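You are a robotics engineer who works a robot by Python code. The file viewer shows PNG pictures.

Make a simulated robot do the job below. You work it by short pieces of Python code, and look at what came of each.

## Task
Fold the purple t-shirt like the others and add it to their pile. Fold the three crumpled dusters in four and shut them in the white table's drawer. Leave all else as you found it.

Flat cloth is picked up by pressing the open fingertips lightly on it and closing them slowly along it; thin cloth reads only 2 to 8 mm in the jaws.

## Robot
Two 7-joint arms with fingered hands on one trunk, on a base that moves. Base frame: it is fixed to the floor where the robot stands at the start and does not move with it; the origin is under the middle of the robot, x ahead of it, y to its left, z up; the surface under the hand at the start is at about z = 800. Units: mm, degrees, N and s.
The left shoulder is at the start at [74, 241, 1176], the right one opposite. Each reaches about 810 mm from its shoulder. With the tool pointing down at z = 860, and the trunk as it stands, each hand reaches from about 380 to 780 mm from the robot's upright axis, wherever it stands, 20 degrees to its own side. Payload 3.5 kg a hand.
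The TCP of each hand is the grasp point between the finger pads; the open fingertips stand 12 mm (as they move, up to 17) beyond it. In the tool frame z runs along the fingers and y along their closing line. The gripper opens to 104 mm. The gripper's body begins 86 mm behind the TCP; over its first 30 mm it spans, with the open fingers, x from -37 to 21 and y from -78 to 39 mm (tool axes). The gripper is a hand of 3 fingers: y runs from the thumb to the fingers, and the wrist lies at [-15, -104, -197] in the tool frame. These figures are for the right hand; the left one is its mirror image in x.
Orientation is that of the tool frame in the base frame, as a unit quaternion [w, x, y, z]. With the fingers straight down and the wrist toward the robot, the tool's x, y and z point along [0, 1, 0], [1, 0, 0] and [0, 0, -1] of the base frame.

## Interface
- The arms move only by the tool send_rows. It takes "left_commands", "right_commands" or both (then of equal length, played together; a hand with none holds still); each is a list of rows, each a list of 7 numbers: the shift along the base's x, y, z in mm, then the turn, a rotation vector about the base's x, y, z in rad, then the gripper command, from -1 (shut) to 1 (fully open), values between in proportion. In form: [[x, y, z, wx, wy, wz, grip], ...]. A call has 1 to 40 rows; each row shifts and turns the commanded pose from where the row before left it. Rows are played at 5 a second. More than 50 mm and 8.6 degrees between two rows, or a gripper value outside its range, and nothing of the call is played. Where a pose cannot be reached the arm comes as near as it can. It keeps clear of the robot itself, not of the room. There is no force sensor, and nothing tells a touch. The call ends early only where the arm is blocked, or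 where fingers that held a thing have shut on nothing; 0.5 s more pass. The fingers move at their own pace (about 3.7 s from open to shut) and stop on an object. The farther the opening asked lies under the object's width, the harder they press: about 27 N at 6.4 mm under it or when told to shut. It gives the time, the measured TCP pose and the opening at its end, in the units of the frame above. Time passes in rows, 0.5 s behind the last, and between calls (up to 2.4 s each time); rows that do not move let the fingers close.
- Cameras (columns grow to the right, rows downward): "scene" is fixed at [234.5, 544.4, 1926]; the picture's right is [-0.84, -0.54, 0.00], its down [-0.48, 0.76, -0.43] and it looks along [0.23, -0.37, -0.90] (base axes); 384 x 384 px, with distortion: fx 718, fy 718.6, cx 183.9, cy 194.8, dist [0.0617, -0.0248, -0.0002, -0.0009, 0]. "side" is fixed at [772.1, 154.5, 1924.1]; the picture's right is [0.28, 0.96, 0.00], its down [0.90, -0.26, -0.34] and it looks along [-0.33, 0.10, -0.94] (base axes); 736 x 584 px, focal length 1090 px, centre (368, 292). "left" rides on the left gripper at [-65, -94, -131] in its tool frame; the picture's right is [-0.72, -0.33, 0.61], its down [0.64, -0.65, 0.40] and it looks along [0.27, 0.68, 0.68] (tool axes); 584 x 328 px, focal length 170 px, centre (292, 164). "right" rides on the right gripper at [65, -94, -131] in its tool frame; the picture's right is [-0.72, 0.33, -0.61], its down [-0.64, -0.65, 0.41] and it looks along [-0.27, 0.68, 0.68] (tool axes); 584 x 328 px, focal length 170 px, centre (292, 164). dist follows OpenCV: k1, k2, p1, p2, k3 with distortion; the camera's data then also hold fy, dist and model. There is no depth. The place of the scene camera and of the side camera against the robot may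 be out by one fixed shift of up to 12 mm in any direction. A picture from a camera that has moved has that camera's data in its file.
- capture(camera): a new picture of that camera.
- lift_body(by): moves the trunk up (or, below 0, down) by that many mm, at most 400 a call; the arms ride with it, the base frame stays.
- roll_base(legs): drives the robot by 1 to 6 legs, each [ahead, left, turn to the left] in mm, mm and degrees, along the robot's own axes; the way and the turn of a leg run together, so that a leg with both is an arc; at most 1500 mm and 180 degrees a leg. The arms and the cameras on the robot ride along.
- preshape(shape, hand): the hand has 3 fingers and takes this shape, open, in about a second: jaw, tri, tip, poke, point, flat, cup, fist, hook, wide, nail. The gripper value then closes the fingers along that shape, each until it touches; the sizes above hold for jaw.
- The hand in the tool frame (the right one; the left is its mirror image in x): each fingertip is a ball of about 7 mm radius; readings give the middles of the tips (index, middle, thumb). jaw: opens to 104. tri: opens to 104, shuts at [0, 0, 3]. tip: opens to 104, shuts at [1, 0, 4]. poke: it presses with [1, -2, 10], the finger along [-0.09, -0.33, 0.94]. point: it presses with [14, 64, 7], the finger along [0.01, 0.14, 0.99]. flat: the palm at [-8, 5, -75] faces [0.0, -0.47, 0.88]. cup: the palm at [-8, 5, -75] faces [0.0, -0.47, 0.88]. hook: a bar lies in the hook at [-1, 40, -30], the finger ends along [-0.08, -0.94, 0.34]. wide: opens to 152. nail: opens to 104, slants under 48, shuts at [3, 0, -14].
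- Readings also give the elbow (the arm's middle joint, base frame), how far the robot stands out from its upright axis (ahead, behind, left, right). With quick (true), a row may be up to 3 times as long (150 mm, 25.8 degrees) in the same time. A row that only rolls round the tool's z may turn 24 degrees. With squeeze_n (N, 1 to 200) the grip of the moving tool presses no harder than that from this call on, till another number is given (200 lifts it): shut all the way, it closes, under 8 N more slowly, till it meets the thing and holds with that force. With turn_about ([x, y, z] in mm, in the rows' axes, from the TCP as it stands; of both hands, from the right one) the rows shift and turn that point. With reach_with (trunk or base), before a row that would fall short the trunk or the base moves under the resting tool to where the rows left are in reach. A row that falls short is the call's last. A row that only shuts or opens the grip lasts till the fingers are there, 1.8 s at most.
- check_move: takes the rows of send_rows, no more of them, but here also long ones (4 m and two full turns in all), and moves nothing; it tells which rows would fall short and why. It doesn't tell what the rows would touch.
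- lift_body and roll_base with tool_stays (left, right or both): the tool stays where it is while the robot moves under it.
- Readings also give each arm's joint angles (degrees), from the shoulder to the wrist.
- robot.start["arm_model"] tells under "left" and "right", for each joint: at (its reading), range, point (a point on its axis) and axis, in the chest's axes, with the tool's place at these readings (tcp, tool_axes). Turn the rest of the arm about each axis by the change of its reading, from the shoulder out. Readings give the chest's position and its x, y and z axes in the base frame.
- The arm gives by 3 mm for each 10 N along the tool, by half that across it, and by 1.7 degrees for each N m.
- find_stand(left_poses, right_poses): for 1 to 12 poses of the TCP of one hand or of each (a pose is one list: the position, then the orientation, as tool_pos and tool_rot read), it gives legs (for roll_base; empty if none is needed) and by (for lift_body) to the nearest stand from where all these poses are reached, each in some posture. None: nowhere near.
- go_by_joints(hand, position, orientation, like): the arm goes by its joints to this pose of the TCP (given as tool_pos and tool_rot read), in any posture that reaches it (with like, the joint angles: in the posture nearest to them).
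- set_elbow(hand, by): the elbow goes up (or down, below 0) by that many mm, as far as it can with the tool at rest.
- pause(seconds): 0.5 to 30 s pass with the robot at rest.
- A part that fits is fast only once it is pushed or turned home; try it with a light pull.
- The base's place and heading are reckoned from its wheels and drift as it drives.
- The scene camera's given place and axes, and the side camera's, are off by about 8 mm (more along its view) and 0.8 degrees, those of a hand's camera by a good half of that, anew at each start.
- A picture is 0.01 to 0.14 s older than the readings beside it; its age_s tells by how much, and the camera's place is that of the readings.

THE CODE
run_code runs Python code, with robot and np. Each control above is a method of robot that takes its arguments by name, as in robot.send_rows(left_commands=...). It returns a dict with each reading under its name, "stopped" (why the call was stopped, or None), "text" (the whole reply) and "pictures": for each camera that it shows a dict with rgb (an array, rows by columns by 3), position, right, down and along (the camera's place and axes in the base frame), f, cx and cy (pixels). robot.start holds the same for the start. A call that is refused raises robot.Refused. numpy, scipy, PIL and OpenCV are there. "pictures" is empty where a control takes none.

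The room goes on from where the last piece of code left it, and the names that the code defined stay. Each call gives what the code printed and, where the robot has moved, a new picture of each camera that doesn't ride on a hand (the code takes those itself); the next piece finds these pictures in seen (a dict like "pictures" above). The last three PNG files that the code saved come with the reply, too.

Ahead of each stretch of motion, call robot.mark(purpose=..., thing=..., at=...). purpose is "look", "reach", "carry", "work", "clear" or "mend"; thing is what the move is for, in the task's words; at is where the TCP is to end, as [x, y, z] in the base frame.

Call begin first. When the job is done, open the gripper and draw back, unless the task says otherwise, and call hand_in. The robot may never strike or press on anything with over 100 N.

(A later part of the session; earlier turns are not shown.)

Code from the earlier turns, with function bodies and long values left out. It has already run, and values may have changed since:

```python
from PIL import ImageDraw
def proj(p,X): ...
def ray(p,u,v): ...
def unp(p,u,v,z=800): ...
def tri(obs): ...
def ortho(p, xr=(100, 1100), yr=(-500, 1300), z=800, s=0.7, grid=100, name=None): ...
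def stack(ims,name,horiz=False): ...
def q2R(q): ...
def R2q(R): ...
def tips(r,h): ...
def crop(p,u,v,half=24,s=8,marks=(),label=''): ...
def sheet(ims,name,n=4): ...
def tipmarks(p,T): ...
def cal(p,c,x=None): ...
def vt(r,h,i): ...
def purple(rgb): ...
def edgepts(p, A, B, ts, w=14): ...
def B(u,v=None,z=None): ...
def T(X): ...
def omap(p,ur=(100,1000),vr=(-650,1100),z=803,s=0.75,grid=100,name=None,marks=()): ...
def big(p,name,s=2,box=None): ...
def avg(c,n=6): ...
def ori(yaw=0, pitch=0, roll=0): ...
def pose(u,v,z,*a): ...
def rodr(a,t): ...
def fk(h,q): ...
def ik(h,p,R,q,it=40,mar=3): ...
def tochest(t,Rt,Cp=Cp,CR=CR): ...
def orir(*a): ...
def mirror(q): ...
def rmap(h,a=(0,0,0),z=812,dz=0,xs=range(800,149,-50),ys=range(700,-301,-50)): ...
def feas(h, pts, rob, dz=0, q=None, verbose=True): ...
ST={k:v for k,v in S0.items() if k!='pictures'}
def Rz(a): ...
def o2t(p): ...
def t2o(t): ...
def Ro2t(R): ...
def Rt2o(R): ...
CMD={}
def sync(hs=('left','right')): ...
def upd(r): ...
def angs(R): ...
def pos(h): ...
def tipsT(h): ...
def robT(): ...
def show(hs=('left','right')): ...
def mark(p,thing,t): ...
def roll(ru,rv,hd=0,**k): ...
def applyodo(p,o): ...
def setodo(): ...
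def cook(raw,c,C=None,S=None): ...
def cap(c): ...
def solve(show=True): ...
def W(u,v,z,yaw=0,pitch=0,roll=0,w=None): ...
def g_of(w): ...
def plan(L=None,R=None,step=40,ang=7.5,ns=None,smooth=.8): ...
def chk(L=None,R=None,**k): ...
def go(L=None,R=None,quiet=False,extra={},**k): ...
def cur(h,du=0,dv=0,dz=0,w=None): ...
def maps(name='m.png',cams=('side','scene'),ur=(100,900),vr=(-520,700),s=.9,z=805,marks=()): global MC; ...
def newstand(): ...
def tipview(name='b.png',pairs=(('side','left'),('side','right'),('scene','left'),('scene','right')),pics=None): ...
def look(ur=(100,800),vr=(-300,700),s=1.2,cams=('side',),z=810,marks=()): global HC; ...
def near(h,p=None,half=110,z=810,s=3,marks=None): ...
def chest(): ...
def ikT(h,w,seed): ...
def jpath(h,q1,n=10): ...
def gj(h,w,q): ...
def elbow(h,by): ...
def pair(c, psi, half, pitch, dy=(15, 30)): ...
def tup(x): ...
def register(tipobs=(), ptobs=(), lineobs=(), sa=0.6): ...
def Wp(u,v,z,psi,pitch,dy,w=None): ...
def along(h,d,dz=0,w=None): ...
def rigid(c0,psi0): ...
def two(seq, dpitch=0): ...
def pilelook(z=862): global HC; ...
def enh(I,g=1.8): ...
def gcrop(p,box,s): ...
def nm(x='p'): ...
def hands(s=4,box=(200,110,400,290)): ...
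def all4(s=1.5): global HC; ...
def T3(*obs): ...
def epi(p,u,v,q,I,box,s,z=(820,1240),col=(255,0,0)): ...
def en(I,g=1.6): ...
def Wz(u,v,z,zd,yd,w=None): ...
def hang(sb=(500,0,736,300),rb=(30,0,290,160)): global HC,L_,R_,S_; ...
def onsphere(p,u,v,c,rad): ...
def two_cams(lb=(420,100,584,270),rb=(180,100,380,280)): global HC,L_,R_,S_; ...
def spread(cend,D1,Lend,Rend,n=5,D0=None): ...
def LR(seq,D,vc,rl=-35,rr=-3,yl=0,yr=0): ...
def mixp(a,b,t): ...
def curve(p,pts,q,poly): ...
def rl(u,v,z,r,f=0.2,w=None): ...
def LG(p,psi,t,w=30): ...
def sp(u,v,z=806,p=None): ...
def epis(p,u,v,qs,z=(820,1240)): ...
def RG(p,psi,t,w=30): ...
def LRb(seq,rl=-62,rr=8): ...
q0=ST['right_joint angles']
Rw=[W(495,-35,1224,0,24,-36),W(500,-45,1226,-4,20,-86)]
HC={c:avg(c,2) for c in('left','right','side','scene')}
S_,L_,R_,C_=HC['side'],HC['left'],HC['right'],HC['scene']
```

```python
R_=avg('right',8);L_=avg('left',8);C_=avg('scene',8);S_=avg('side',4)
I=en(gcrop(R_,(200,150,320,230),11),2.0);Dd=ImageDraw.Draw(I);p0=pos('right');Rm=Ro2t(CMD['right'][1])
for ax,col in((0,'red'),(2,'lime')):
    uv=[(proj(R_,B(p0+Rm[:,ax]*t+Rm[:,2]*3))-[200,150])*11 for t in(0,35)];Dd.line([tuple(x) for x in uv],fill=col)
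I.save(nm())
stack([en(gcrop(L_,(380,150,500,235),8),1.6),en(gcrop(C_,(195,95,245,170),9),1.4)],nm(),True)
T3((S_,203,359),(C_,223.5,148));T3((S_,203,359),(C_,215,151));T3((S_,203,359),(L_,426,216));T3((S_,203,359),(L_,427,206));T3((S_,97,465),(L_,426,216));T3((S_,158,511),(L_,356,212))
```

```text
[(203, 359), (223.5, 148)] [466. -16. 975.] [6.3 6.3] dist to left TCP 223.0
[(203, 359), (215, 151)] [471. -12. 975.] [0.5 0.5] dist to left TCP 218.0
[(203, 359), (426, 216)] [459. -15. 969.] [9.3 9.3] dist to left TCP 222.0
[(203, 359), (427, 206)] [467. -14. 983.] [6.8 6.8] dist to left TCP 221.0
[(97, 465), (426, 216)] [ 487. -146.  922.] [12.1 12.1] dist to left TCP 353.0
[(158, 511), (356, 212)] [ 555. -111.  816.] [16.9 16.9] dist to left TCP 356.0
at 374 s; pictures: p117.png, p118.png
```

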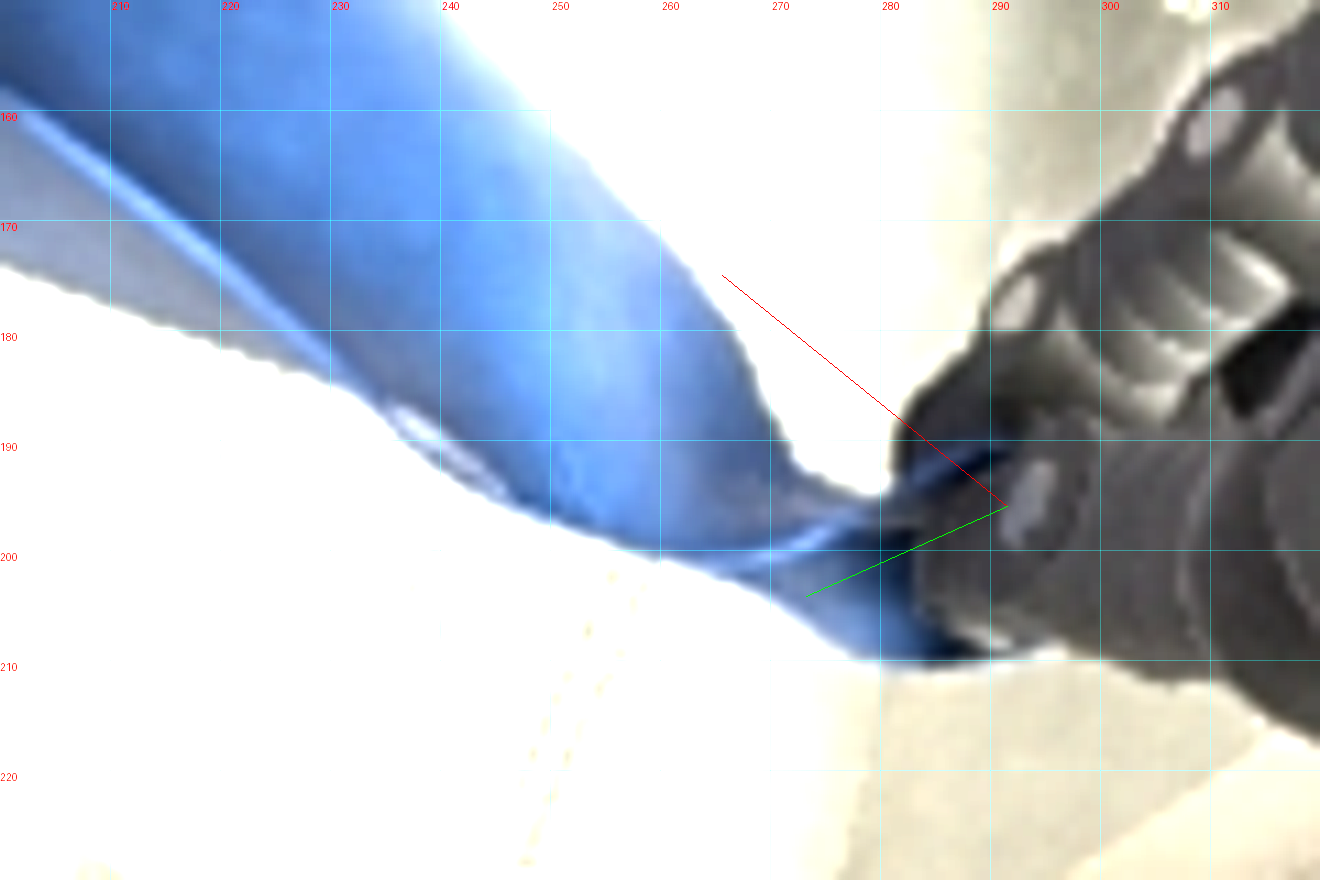

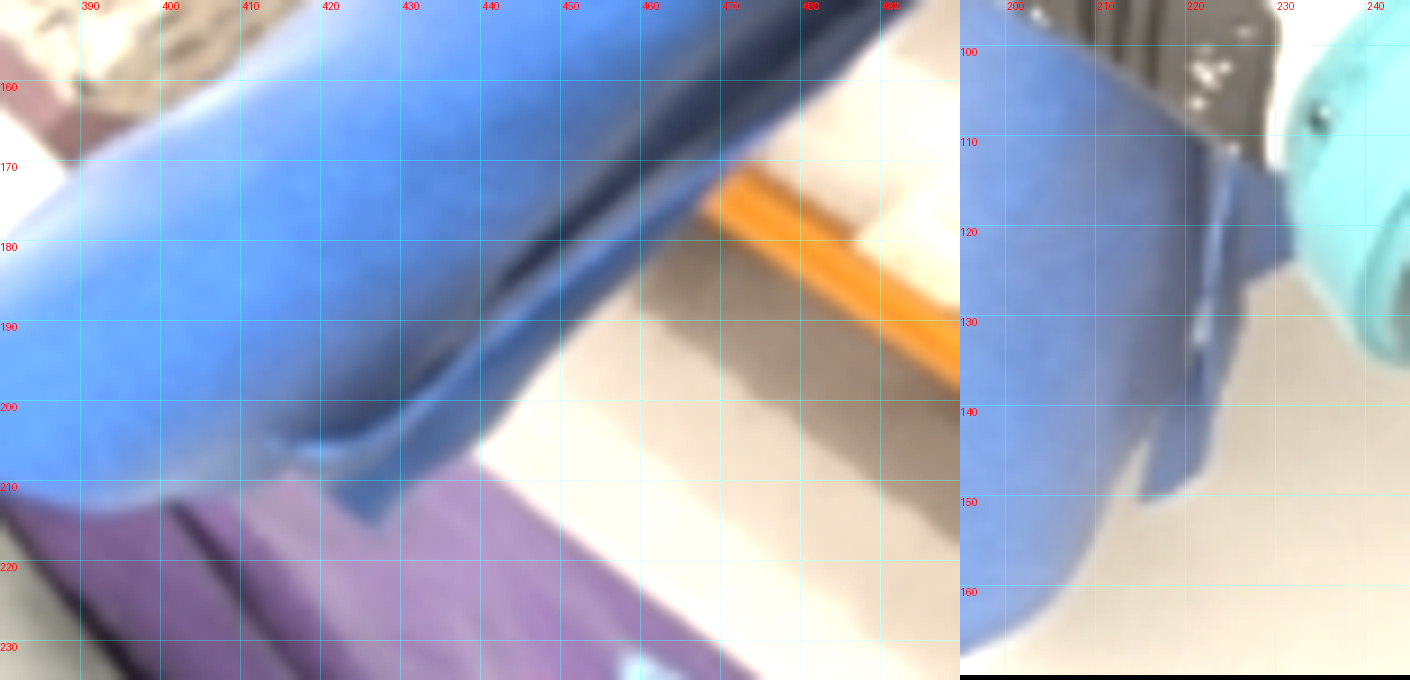

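```python
pr=pos('right')
for z in(975,960,945,930,915,900,880):
    Y=unp(L_,426,216,z);print(T(Y).round(),np.linalg.norm(T(Y)-pr).round(),proj(C_,Y).round(),proj(S_,Y).round(),proj(R_,Y).round())
T3((L_,415,206),(S_,199,362),(C_,215,151));T3((L_,428,204),(S_,203,359),(C_,222.5,148))
for z in(880,860,840,820):
    Y=unp(L_,356,212,z);print('tip',T(Y).round(),np.linalg.norm(T(Y)-pr).round(),proj(C_,Y).round(),proj(S_,Y).round())
for z in(1000,970,940,910,880):
    Y=unp(S_,97,465,z);print('side right',T(Y).round(),np.linalg.norm(T(Y)-pr).round(),proj(L_,Y).round(),proj(C_,Y).round(),proj(R_,Y).round())
stack([en(gcrop(S_,(80,285,160,400),8),2.0),en(gcrop(L_,(510,20,584,140),7.5),1.8),en(gcrop(C_,(190,0,240,75),9),1.5)],nm(),True)
```

```text
[449.  -9. 975.] 258.0 [228. 157.] [196. 337.] [-275. -195.]
[457. -52. 960.] 269.0 [232. 137.] [160. 371.] [-180.  -55.]
[466. -94. 945.] 287.0 [236. 118.] [124. 404.] [-131.   19.]
[ 474. -137.  930.] 311.0 [239. 100.] [ 89. 437.] [-100.   64.]
[ 482. -180.  915.] 339.0 [242.  84.] [ 54. 469.] [-79.  95.]
[ 490. -222.  900.] 371.0 [245.  68.] [ 19. 501.] [-65. 117.]
[ 501. -279.  880.] 418.0 [249.  47.] [-26. 544.] [-50. 139.]
[(415, 206), (199, 362), (215, 151)] [471. -16. 971.] [0.8 1.3 2. ] dist to left TCP 221.0
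[(428, 204), (203, 359), (222.5, 148)] [465. -15. 985.] [5.  8.6 4.1] dist to left TCP 222.0
tip [525.  -2. 880.] 349.0 [180. 174.] [251. 428.]
tip [538. -32. 860.] 368.0 [179. 162.] [232. 459.]
tip [551. -61. 840.] 389.0 [178. 150.] [213. 488.]
tip [564. -91. 820.] 413.0 [177. 139.] [194. 517.]
side right [ 521. -131. 1000.] 243.0 [432. 177.] [212.  69.] [ 80. 107.]
side right [ 513. -135.  970.] 271.0 [425. 190.] [217.  80.] [36. 92.]
side right [ 504. -139.  940.] 301.0 [418. 202.] [222.  90.] [-14.  74.]
side right [ 495. -144.  910.] 331.0 [412. 213.] [227. 100.] [-73.  53.]
side right [ 487. -148.  880.] 361.0 [406. 223.] [231. 109.] [-144.   28.]
at 374 s; pictures: p119.png
```

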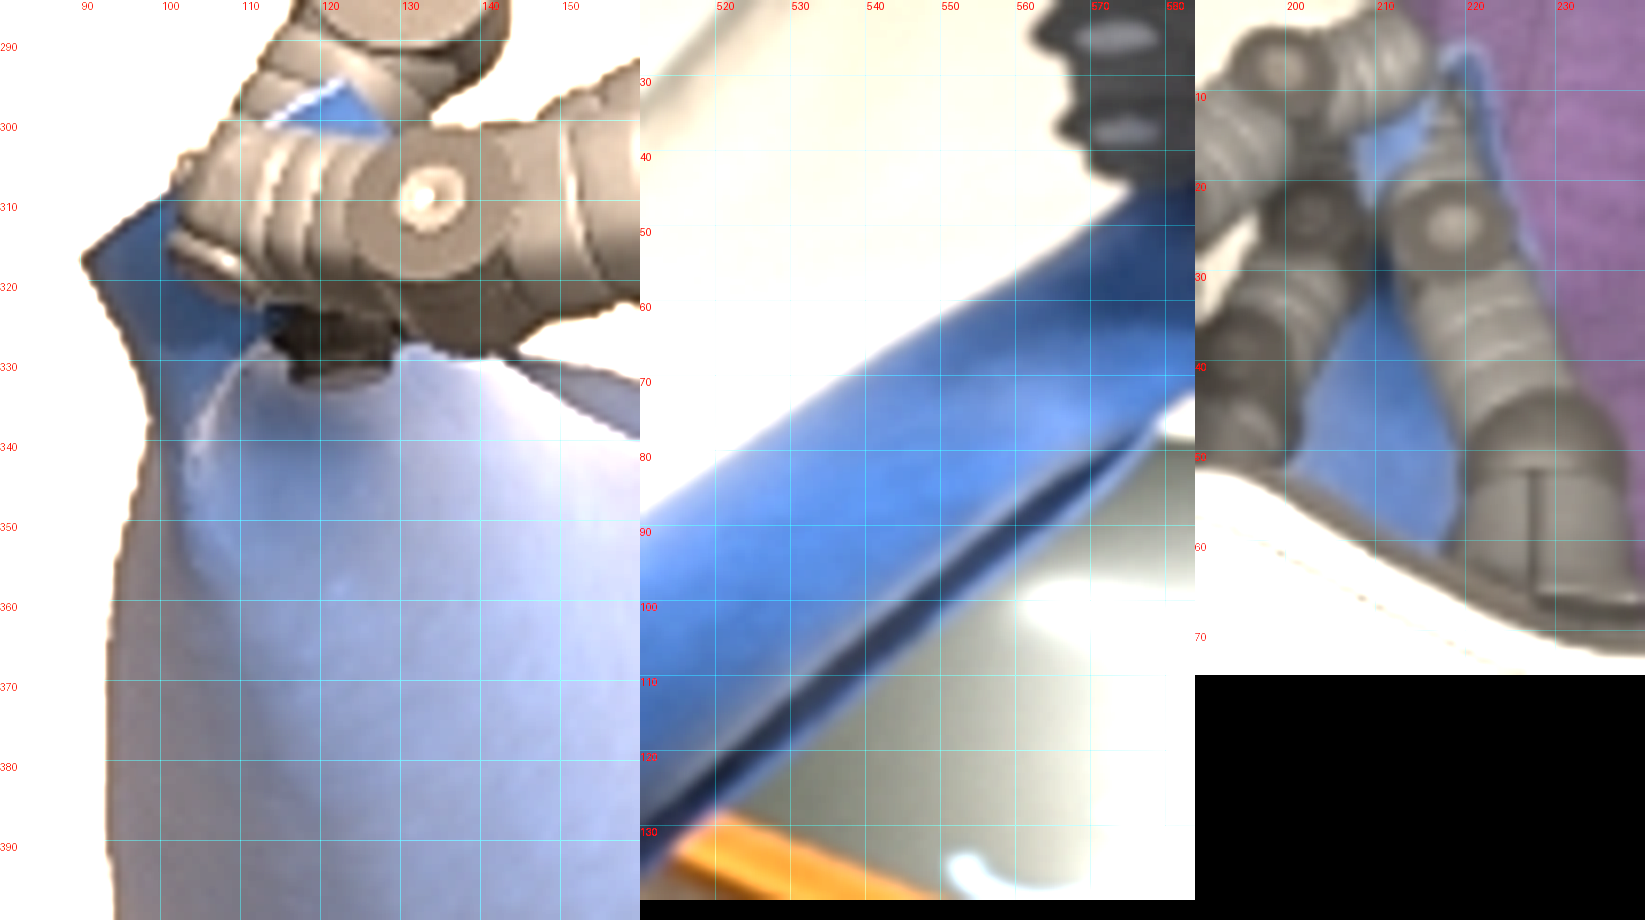

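```python
print('hem');curve(L_,[(455,180.5),(470,169.5),(490,152),(520,128.5),(550,101)],R_,[(-70,-62),(5,0),(40,30),(100,80),(160,126),(230,183)])
curve(L_,[(415,206),(422,205.5),(430,201.5),(440,191.5),(455,180.5)],C_,[(215,151),(218,143),(221,136),(222,130),(224,112),(225,90)])
curve(S_,[(199,362.5),(203,359),(196,352),(190,346),(170,337),(150,330)],C_,[(215,151),(222.5,148),(225,135),(227,125),(226,105),(224,80)])
print('lobe bottom');curve(L_,[(360,199),(375,208),(392,213),(405,211),(415,208)],C_,[(166,150),(171,160),(178,168),(184,170),(197,166),(207,160),(214,146)])
for z in(990,):
  for nme,p,pts in(('L lobe near sil',L_,[(443,185),(460,168)]),):
    for a in pts: print(nme,[T(unp(p,*a,zz)).round() for zz in(990,1005,1020)])
```

```text
hem
(455, 180.5) [ 466.8  -26.  1035.6] 0.0 32.8 23.8
(470, 169.5) [ 467.1  -30.  1057.4] 0.1 77.2 61.0
(490, 152) [ 470.9  -37.9 1087.3] 0.1 133.1 105.4
(520, 128.5) [ 472.5  -43.9 1124.7] 0.1 184.1 145.7
(550, 101) [ 478.7  -55.8 1162.4] 0.0 225.2 179.1
(415, 206) [472.8 -25.3 968.1] 0.0 217.1 145.5
(422, 205.5) [474.5 -54.  967.4] 0.6 222.0 130.0
(430, 201.5) [470.9 -44.5 984.5] 1.7 222.0 130.0
(440, 191.5) [ 468.5  -29.7 1010. ] 0.3 222.0 130.0
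(455, 180.5) [ 464.4  -14.2 1037.3] 0.4 222.0 130.0
(199, 362.5) [470.2 -17.  969.1] 0.0 216.8 150.3
(203, 359) [470.9 -12.3 974.9] 0.0 215.5 150.8
(196, 352) [464.  -15.1 981.1] 0.0 220.7 148.7
(190, 346) [461.3 -17.3 995.2] 0.1 223.4 143.5
(170, 337) [ 463.   -28.3 1043.4] 0.0 226.8 120.2
(150, 330) [ 473.9  -38.2 1107.7] 0.0 224.6 86.9
lobe bottom
(360, 199) [541.1  -8.6 902.2] 0.1 171.5 160.6
(375, 208) [503.6   2.  922.2] 0.1 191.2 167.8
(392, 213) [483.6 -13.9 933.9] 0.0 207.0 160.0
(405, 211) [479.5 -35.2 945.3] 0.7 214.0 146.0
(415, 208) [473.8 -24.8 965.7] 3.4 214.0 146.0
L lobe near sil [array([ 511., -183.,  990.]), array([ 492., -107., 1005.]), array([ 473.,  -30., 1020.])]
L lobe near sil [array([ 637., -655.,  990.]), array([ 599., -504., 1005.]), array([ 560., -354., 1020.])]
at 374 s; pictures: none, as the robot has not moved
```

```python
def campos(h,w): return w['p']+w['R']@np.array([65 if h=='right' else -65,-94,-131.])
def wrist(h,w): return w['p']+w['R']@np.array([-15 if h=='right' else 15,-104,-197.])
wr=cur('right');wl=LG((468,-36,983),32,10)
print(campos('right',wr).round(),wrist('right',wr).round(),campos('left',wl).round(),wrist('left',wl).round(),ST['right_elbow'])
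def pairpose(c,z,phi,D,yl,yr,pl=0,pr=0,rl_=0,rr=0):
    e=np.array([np.cos(np.radians(phi-90)),np.sin(np.radians(phi-90))]);a=np.array(c)+e*D/2;b=np.array(c)-e*D/2
    return (a[0],a[1],z,yl,pl,rl_),(b[0],b[1],z,yr,pr,rr)
for phi,rob in((125,(-20,19,0)),(135,(-40,19,0))):
    n=np.array([np.cos(np.radians(phi)),np.sin(np.radians(phi))]);c0=np.array([505,-45.])
    P=[pairpose(c0,1110,phi,262,phi-180,105,15,15,0,-10),pairpose(c0+n*90,1000,phi,262,phi-180,105,10,0,0,-10),pairpose(c0+n*190,905,phi,262,phi-180,105,10,-10,0,-10),pairpose(c0+n*5,828,phi,262,phi-180,105,-15,20,0,-10)]
    print(phi,rob)
    feas('left',[tuple(np.round(p[0])) for p in P],rob,q=np.radians([80,30,-50,70,95,-65,-20]));feas('right',[tuple(np.round(p[1])) for p in P],rob,q=np.radians([87,26,-77,81,97,-70,-36]))
```

```text
[ 374.   59. 1168.] [ 346.  114. 1251.] [ 326.   14. 1070.] [ 276.   76. 1002.] [306.0, -96.0, 1279.0]
125 (-20, 19, 0)
left (np.float64(612.0), np.float64(30.0), np.float64(1110.0), np.float64(-55.0), np.float64(15.0), np.float64(0.0)) err 0.1 [ 92.  19. -59.  72.  80. -64.  -7.]
left (np.float64(561.0), np.float64(104.0), np.float64(1000.0), np.float64(-55.0), np.float64(10.0), np.float64(0.0)) err 0.1 [ 79.  36. -61.  93.  78. -60.  -5.]
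left (np.float64(503.0), np.float64(186.0), np.float64(905.0), np.float64(-55.0), np.float64(10.0), np.float64(0.0)) err 0.1 [ 62.  53. -60. 105.  79. -48. -13.]
left (np.float64(609.0), np.float64(34.0), np.float64(828.0), np.float64(-55.0), np.float64(-15.0), np.float64(0.0)) err 0.2 [ 82.  -9. -70.  18.  75. -62. -32.]
right (np.float64(398.0), np.float64(-120.0), np.float64(1110.0), np.float64(105.0), np.float64(15.0), np.float64(-10.0)) err 0.1 [ 87.  54. -56. 108. 127. -76. -54.]
right (np.float64(346.0), np.float64(-46.0), np.float64(1000.0), np.float64(105.0), np.float64(0.0), np.float64(-10.0)) err 0.3 [ 87.  45. -73. 127.  97. -65. -28.]
right (np.float64(289.0), np.float64(36.0), np.float64(905.0), np.float64(105.0), np.float64(-10.0), np.float64(-10.0)) err 0.3 [ 84.  23. -90. 129.  66. -67.  -0.]
right (np.float64(395.0), np.float64(-116.0), np.float64(828.0), np.float64(105.0), np.float64(20.0), np.float64(-10.0)) err 0.5 [  76.   54.  -98.   97.  139.  -45. -104.]
135 (-40, 19, 0)
left (np.float64(598.0), np.float64(48.0), np.float64(1110.0), np.float64(-45.0), np.float64(15.0), np.float64(0.0)) err 0.1 [ 93.  22. -61.  78.  72. -63.   7.]
left (np.float64(534.0), np.float64(111.0), np.float64(1000.0), np.float64(-45.0), np.float64(10.0), np.float64(0.0)) err 0.1 [ 80.  39. -64. 100.  68. -60.  13.]
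left (np.float64(463.0), np.float64(182.0), np.float64(905.0), np.float64(-45.0), np.float64(10.0), np.float64(0.0)) err 0.1 [ 63.  57. -66. 116.  62. -46.  13.]
left (np.float64(594.0), np.float64(51.0), np.float64(828.0), np.float64(-45.0), np.float64(-15.0), np.float64(0.0)) err 0.1 [ 81.  -3. -73.  30.  71. -62. -15.]
right (np.float64(412.0), np.float64(-138.0), np.float64(1110.0), np.float64(105.0), np.float64(15.0), np.float64(-10.0)) err 0.1 [ 88.  52. -56.  99. 127. -80. -59.]
right (np.float64(349.0), np.float64(-74.0), np.float64(1000.0), np.float64(105.0), np.float64(0.0), np.float64(-10.0)) err 0.3 [ 85.  49. -70. 123. 101. -67. -37.]
right (np.float64(278.0), np.float64(-3.0), np.float64(905.0), np.float64(105.0), np.float64(-10.0), np.float64(-10.0)) err 0.3 [ 82.  31. -87. 132.  68. -67.  -6.]
right (np.float64(409.0), np.float64(-134.0), np.float64(828.0), np.float64(105.0), np.float64(20.0), np.float64(-10.0)) err 0.5 [  70.   51.  -87.   87.  136.  -55. -103.]
at 374 s; pictures: none, as the robot has not moved
```

```python
mark('reach','blue duster',(464,-36,984))
Lw=[LG((465,100,985),20,18,w=28),LG((452,25,998),30,10,w=26),LG((453,5,998),32,10,w=26)]
if chk(L=Lw+[LG((455,-42,990),32,10,w=26)]):
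    go(L=Lw,step=[35,25,12]);print(tipsT('left').round(1))
    HC={c:avg(c,2) for c in('left','right','side','scene')};S_,L_,R_,C_=HC['side'],HC['left'],HC['right'],HC['scene']
    stack([en(gcrop(L_,(230,90,420,280),4.2),1.5),en(gcrop(S_,(150,280,310,440),5),1.4)],nm(),True)
```

```text
8 rows: every row is in reach
t 376.9 stopped None rob [-81.4  19.2  -0.6] chest z 1178.2
  left [452.1   5.3 998.2] [ 31.3   0.6 -80. ] w 25.9 err [-0.9  0.2  0.2] tipz [1003.2  986.2  997.6] q [ 21   9 -36 120 -16 -48 112]
[[ 471.5   11.  1003.2]
 [ 470.    14.1  986.2]
 [ 436.5   -7.8  997.6]]
at 377 s; pictures: scene, side, p120.png
```

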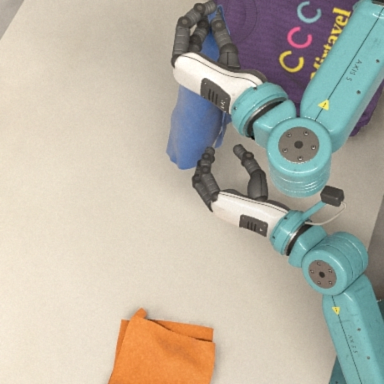

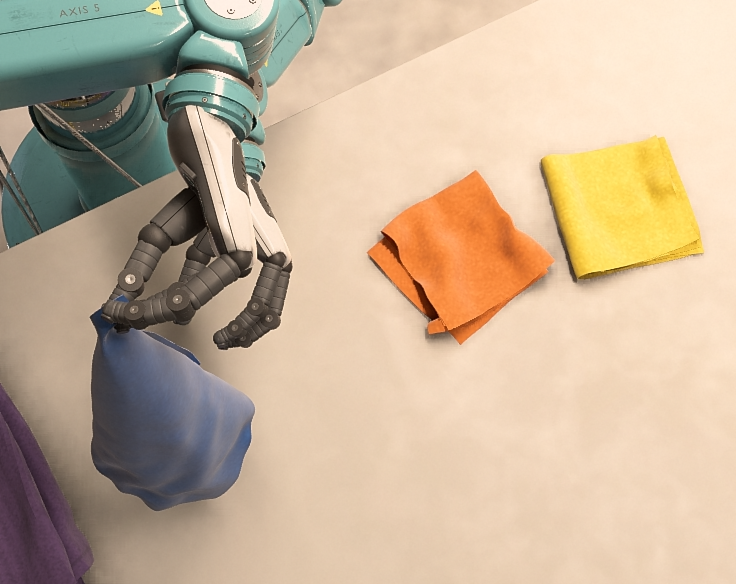

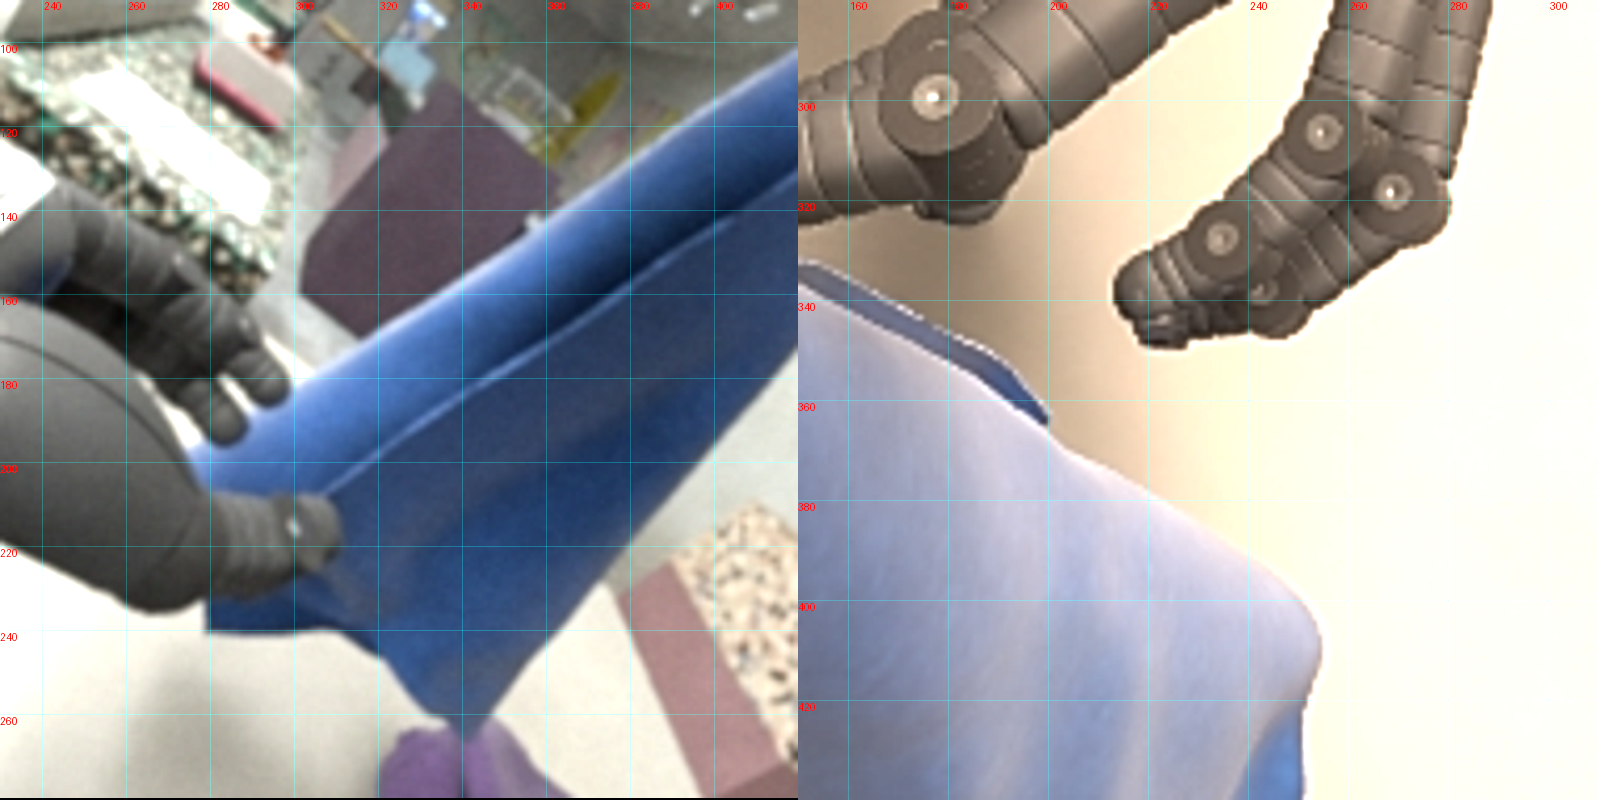

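```python
ray_=np.array([[449,-9,975],[457,-52,960],[466,-94,945],[474,-137,930]],float)
for t in np.linspace(0,3,13):
    i=min(int(t),2);Y=ray_[i]+(ray_[i+1]-ray_[i])*(t-i);print(Y.round(),np.linalg.norm(Y-pos('right')).round(),proj(L_,B(Y)).round(1))
L_=avg('left',8)
en(gcrop(L_,(265,150,425,280),7),2.4).save(nm());en(gcrop(L_,(380,0,584,170),6),2.4).save(nm())
```

```text
[449.  -9. 975.] 258.0 [292.2 220.2]
[451. -20. 971.] 260.0 [297.9 225.9]
[453. -30. 968.] 263.0 [303.2 231.2]
[455. -41. 964.] 266.0 [308.3 236.4]
[457. -52. 960.] 269.0 [313.1 241.3]
[459. -62. 956.] 273.0 [317.6 245.6]
[462. -73. 952.] 277.0 [321.8 249.8]
[464. -84. 949.] 282.0 [325.9 253.8]
[466. -94. 945.] 287.0 [329.7 257.6]
[ 468. -105.  941.] 293.0 [333.6 261.5]
[ 470. -116.  938.] 298.0 [337.3 265.2]
[ 472. -126.  934.] 304.0 [340.8 268.8]
[ 474. -137.  930.] 311.0 [344.2 272.2]
at 377 s; pictures: p121.png, p122.png
```

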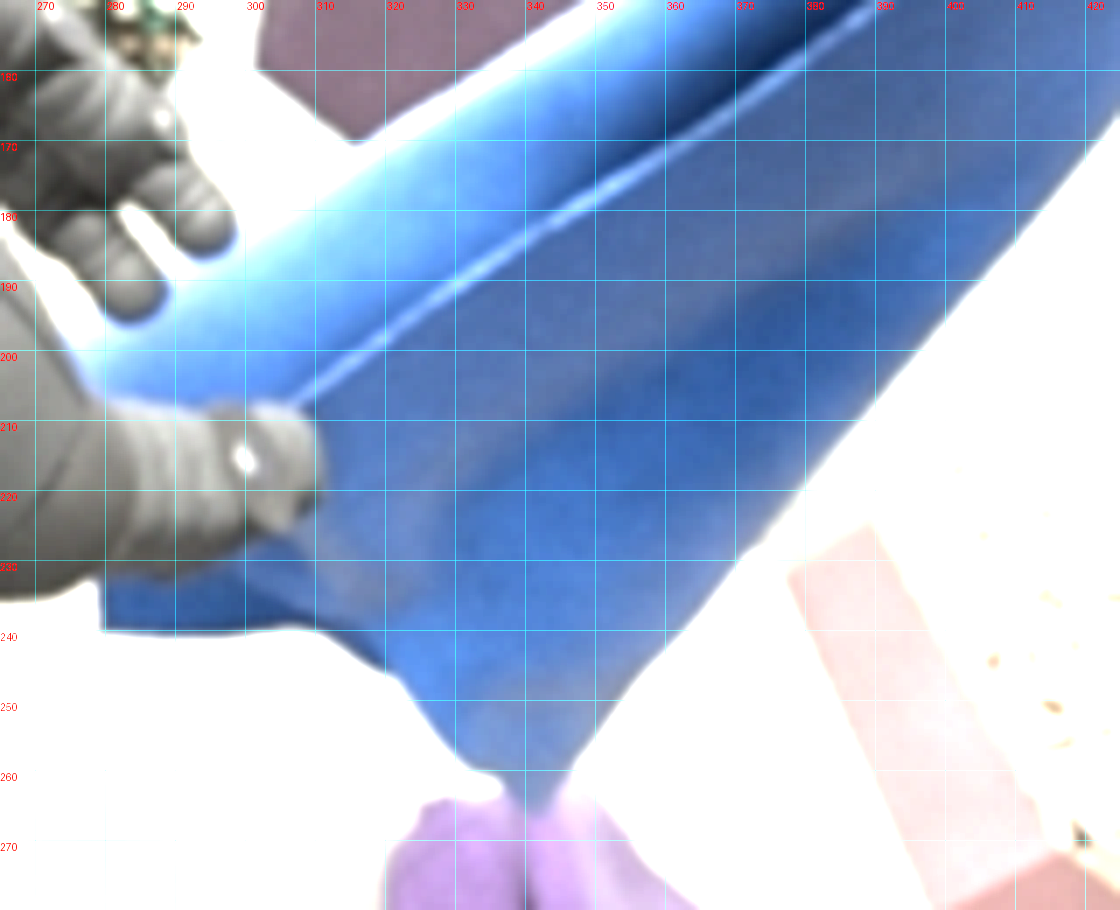

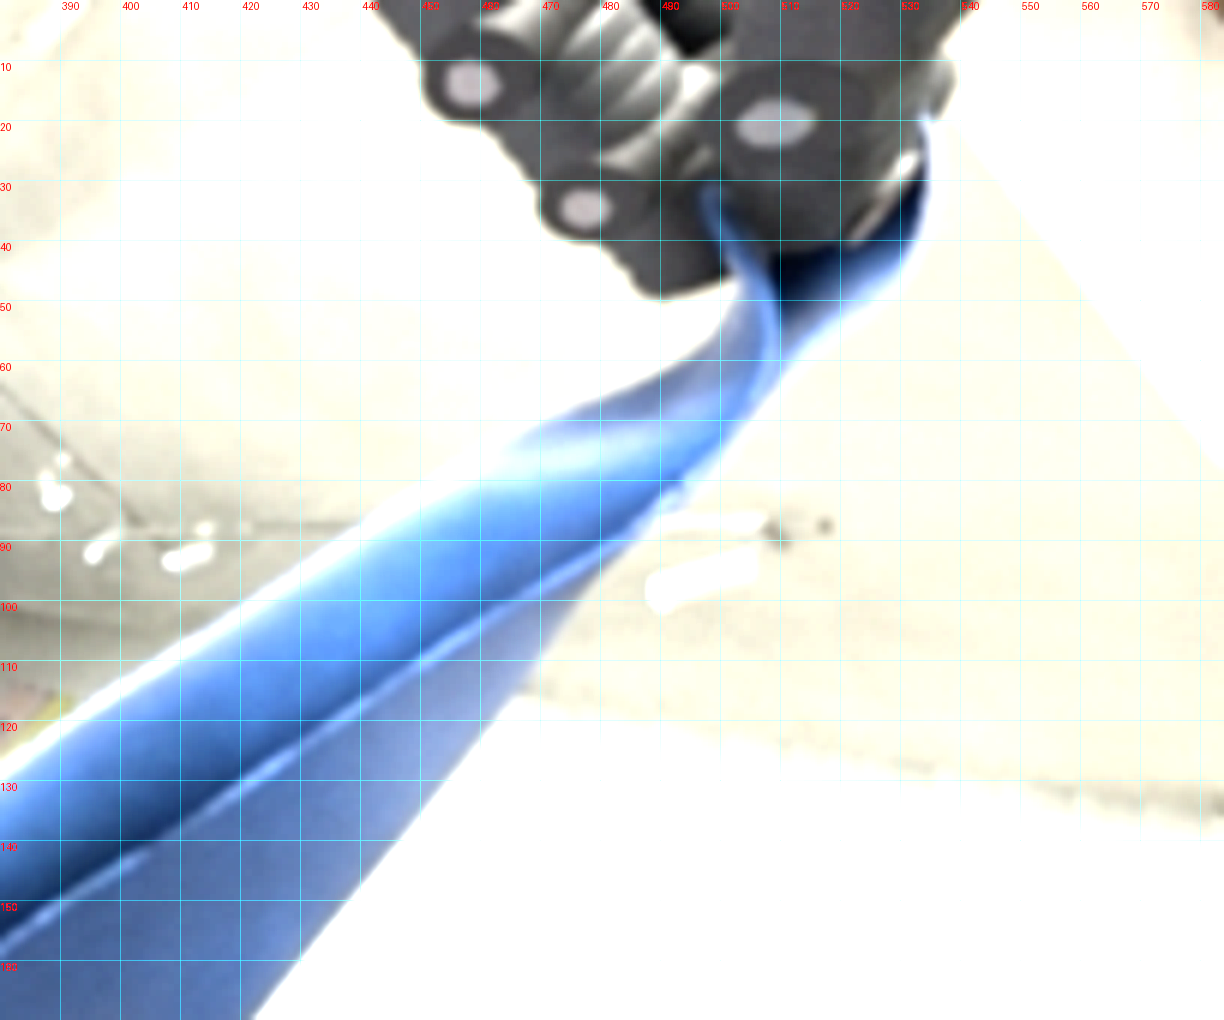

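```python
Lw=[LG((458,-17,999),32,5,w=26),LG((457,-44,990),30,0,w=26),LG((467,-36,986),20,-5,w=0),LG((467,-36,986),20,-5,w=0)]
if chk(L=Lw):
    go(L=Lw,step=10,ns=[0,0,6,3],smooth=.2);print(tipsT('left').round(1))
    HC={c:avg(c,2) for c in('left','right','side','scene')};S_,L_,R_,C_=HC['side'],HC['left'],HC['right'],HC['scene']
    stack([en(gcrop(L_,(230,110,400,280),5),1.9),en(gcrop(C_,(160,90,270,200),7),1.3)],nm(),True)
```

```text
5 rows: every row is in reach
t 380.4 stopped None rob [-81.4  19.2  -0.6] chest z 1178.5
  left [466.4 -35.2 986.1] [-160.8 -178.9  -85.2] w 0.0 err [-0.6  0.8  0.1] tipz [993.7 975.3 984. ] q [ 25  11 -40 103 -21 -18 132]
[[470.3 -37.1 993.7]
 [470.4 -39.3 975.3]
 [461.8 -40.6 984. ]]
at 381 s; pictures: scene, side, p123.png
```

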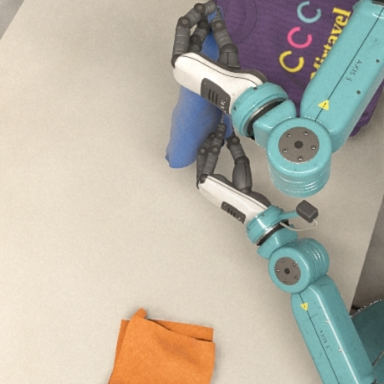

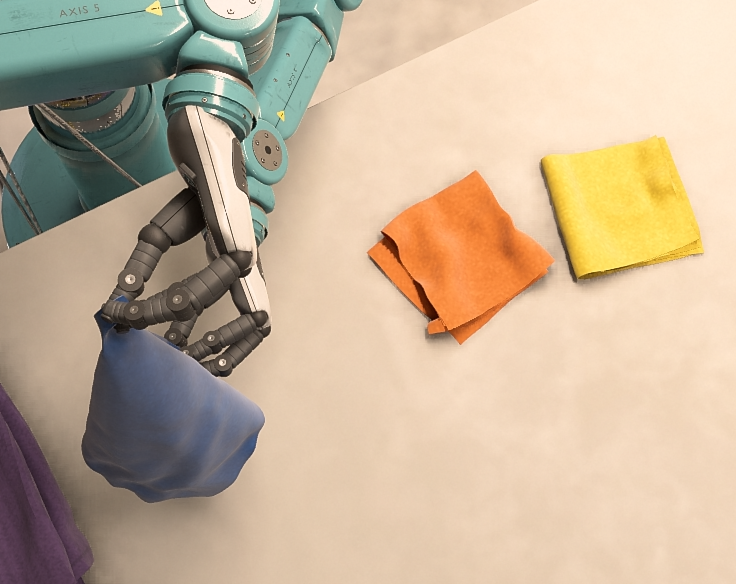

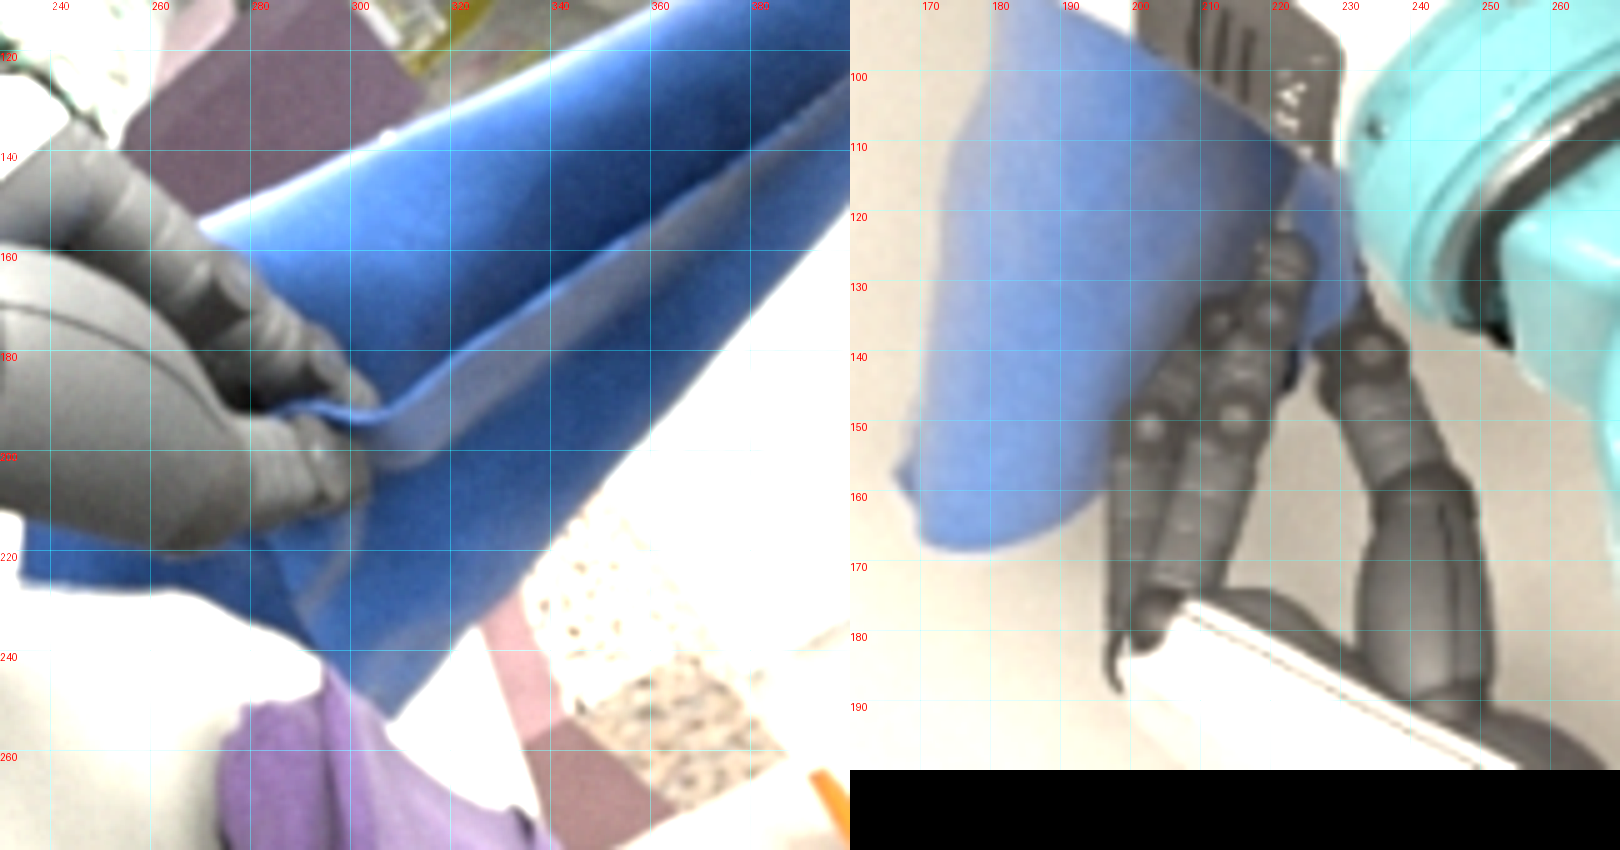

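```python
vc=15
Lw,Rw=spread((545,vc,1130),246,(0,20,-18),(0,22,12),n=5)
mark('mend','blue duster',(545,vc+123,1130))
for a,b in zip(Lw,Rw):print(a['p'].round(),b['p'].round(),np.linalg.norm(campos('left',a)-campos('right',b)).round(),np.linalg.norm(campos('left',a)-wrist('right',b)).round(),np.linalg.norm(wrist('left',a)-campos('right',b)).round())
if chk(L=Lw,R=Rw,step=30,ang=7):
    go(L=Lw,R=Rw,step=30,ang=7);upd(robot.pause(seconds=0.5));all4()
```

```text
[ 481.   10. 1001.] [ 511.  -69. 1221.] 132.0 218.0 230.0
[ 496.   52. 1024.] [ 521.  -89. 1207.] 133.0 220.0 232.0
[ 511.   88. 1054.] [ 530. -103. 1187.] 139.0 228.0 238.0
[ 528.  117. 1090.] [ 538. -110. 1161.] 151.0 242.0 250.0
[ 545.  138. 1130.] [ 545. -108. 1130.] 167.0 261.0 265.0
15 rows: every row is in reach
t 385.0 stopped None rob [-81.4  19.2  -0.6] chest z 1178.8
  left [ 543.9  138.1 1130. ] [  0.1  19.6 -18.2] w 0.0 err [-1.1  0.1  0. ] tipz [1128.9 1124.  1124.4] q [ 95  39 -68 104  46 -73  74]
  right [ 544.8 -106.4 1129.8] [-0.1 22.1 12.1] w 0.0 err [-0.3  1.6 -0.2] tipz [1128.  1123.5 1125.6] q [ 89  34 -59 104  38 -81  66]
at 386 s; pictures: scene, side, a124.png
```

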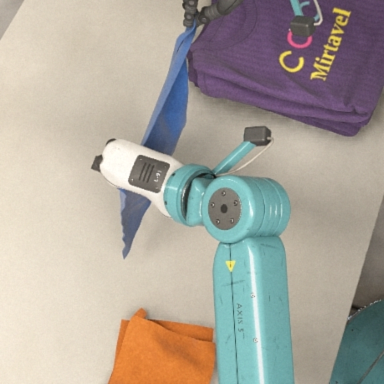

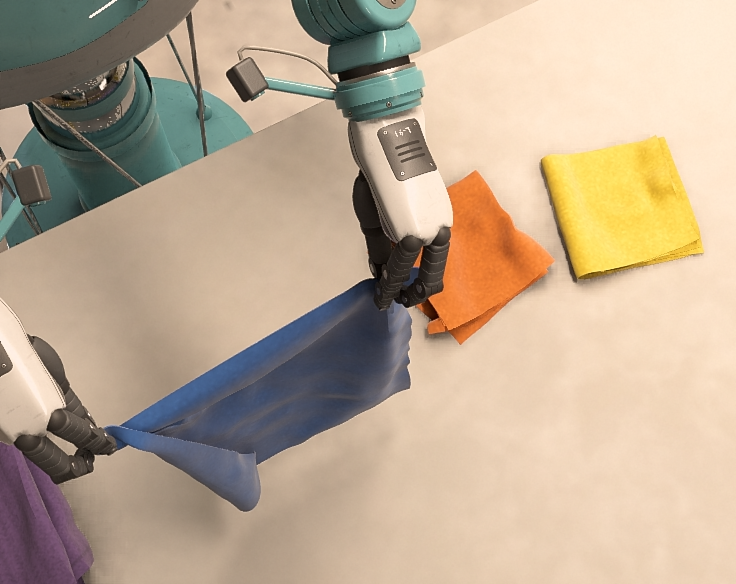

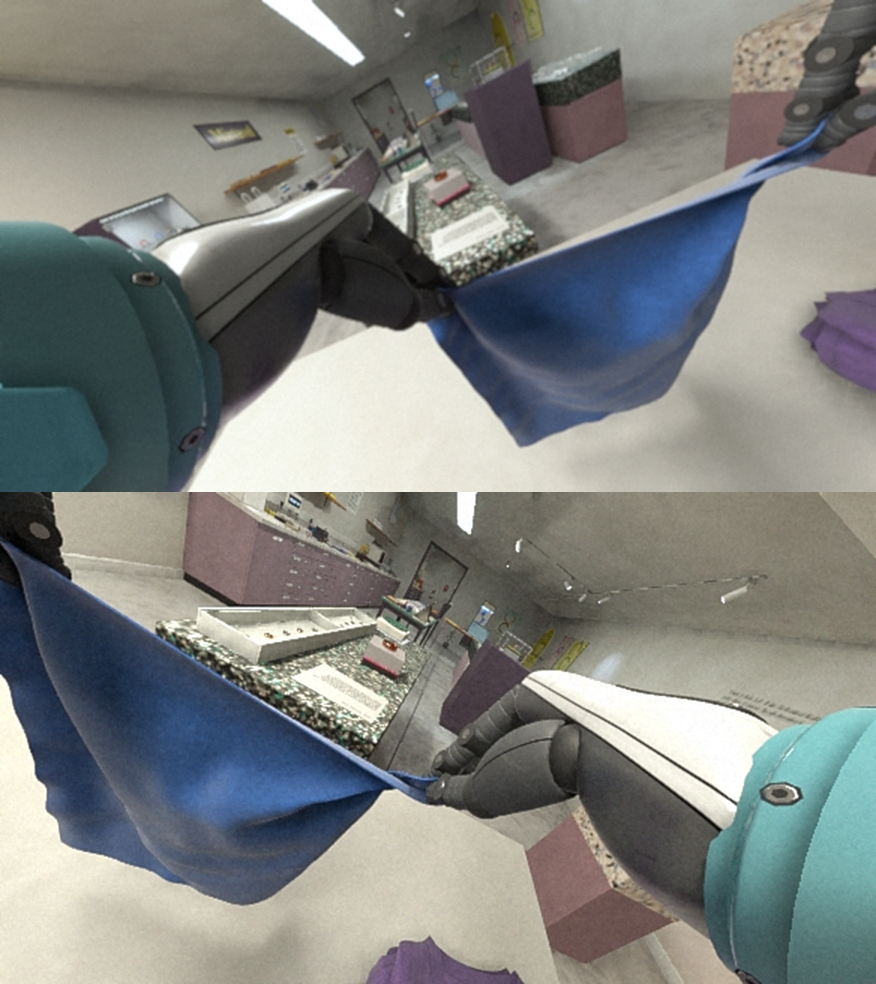

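```python
Lw=[];Rw=[]
for t in(.25,.5,.75,1):
    a=np.radians(68*t);c=np.array([545,15,1130])*(1-t)+np.array([508,45,1112])*t;d=np.array([0,np.cos(a),np.sin(a)])*(123-4*np.sin(np.pi*t)-2*t)
    Lw.append(W(*(c+d),0,20+2*t,-18+80*t));Rw.append(W(*(c-d),0,22*(1-t),12+56*t))
for a,b in zip(Lw,Rw):print(a['p'].round(),b['p'].round(),np.linalg.norm(campos('left',a)-campos('right',b)).round(),np.linalg.norm(campos('left',a)-wrist('right',b)).round(),np.linalg.norm(wrist('left',a)-campos('right',b)).round())
Lw+=[Lw[-1],Lw[-1]];e=Rw[-1]
Rw+=[dict(e,w=24),RG(e['p']+[8,-45,-18],0,18,w=28)]
mark('mend','blue duster',Rw[-1]['p'])
k=dict(step=30,ang=7,ns=[0,0,0,0,5,0])
if chk(L=Lw,R=Rw,**k):
    go(L=Lw,R=Rw,**k);upd(robot.pause(seconds=1.5))
    HC={c:cap(c) for c in('left','right','side','scene')};S_,L_,R_,C_=HC['side'],HC['left'],HC['right'],HC['scene']
    stack([en(big(L_,None,1.5),1.2),en(big(R_,None,1.5),1.3)],nm('a'))
```

```text
[ 536.  137. 1160.] [ 536.  -92. 1091.] 151.0 246.0 249.0
[ 526.  128. 1187.] [ 526.  -68. 1055.] 140.0 235.0 235.0
[ 517.  112. 1209.] [ 517.  -37. 1024.] 135.0 230.0 226.0
[ 508.   90. 1224.] [ 508.   -0. 1000.] 134.0 229.0 221.0
19 rows: every row is in reach
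t 391.0 stopped None rob [-81.4  19.2  -0.6] chest z 1178.0
  left [ 507.    90.9 1224.1] [ 0.3 22.1 62.1] w 0.0 err [-1.   0.5 -0.1] tipz [1216.8 1234.1 1223.9] q [ 124    3  -96   85   41 -108   31]
  right [516.1 -44.8 981.2] [-0.4 -0.6 72.2] w 28.5 err [ 0.1  0.6 -0.6] tipz [985.9 968.9 980.9] q [ 52  37 -48  91  87 -26  46]
at 393 s; pictures: scene, side, a125.png
```

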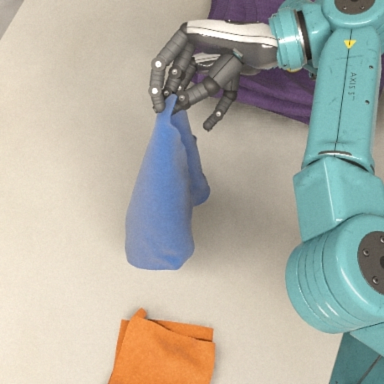

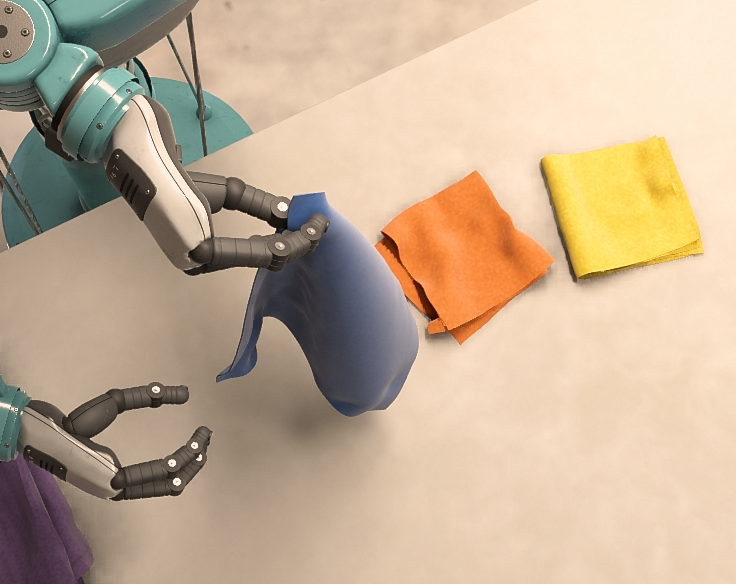

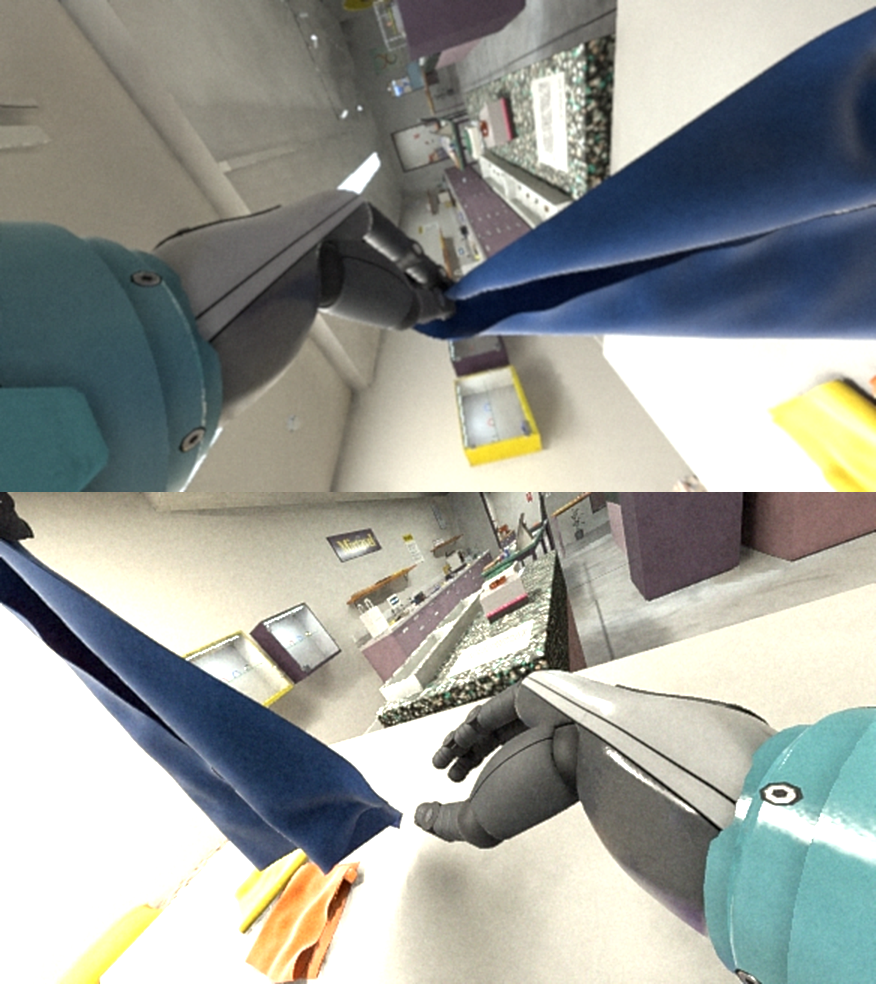

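```python
HC={c:cap(c) for c in('left','right','side','scene')};S_,L_,R_,C_=HC['side'],HC['left'],HC['right'],HC['scene']
stack([en(gcrop(S_,(170,240,350,440),4.5),1.5),en(gcrop(R_,(130,140,310,270),5.5),2.1)],nm(),True)
en(gcrop(C_,(120,85,240,280),4),1.3).save(nm())
```

```text
at 393 s; pictures: p126.png, p127.png
```

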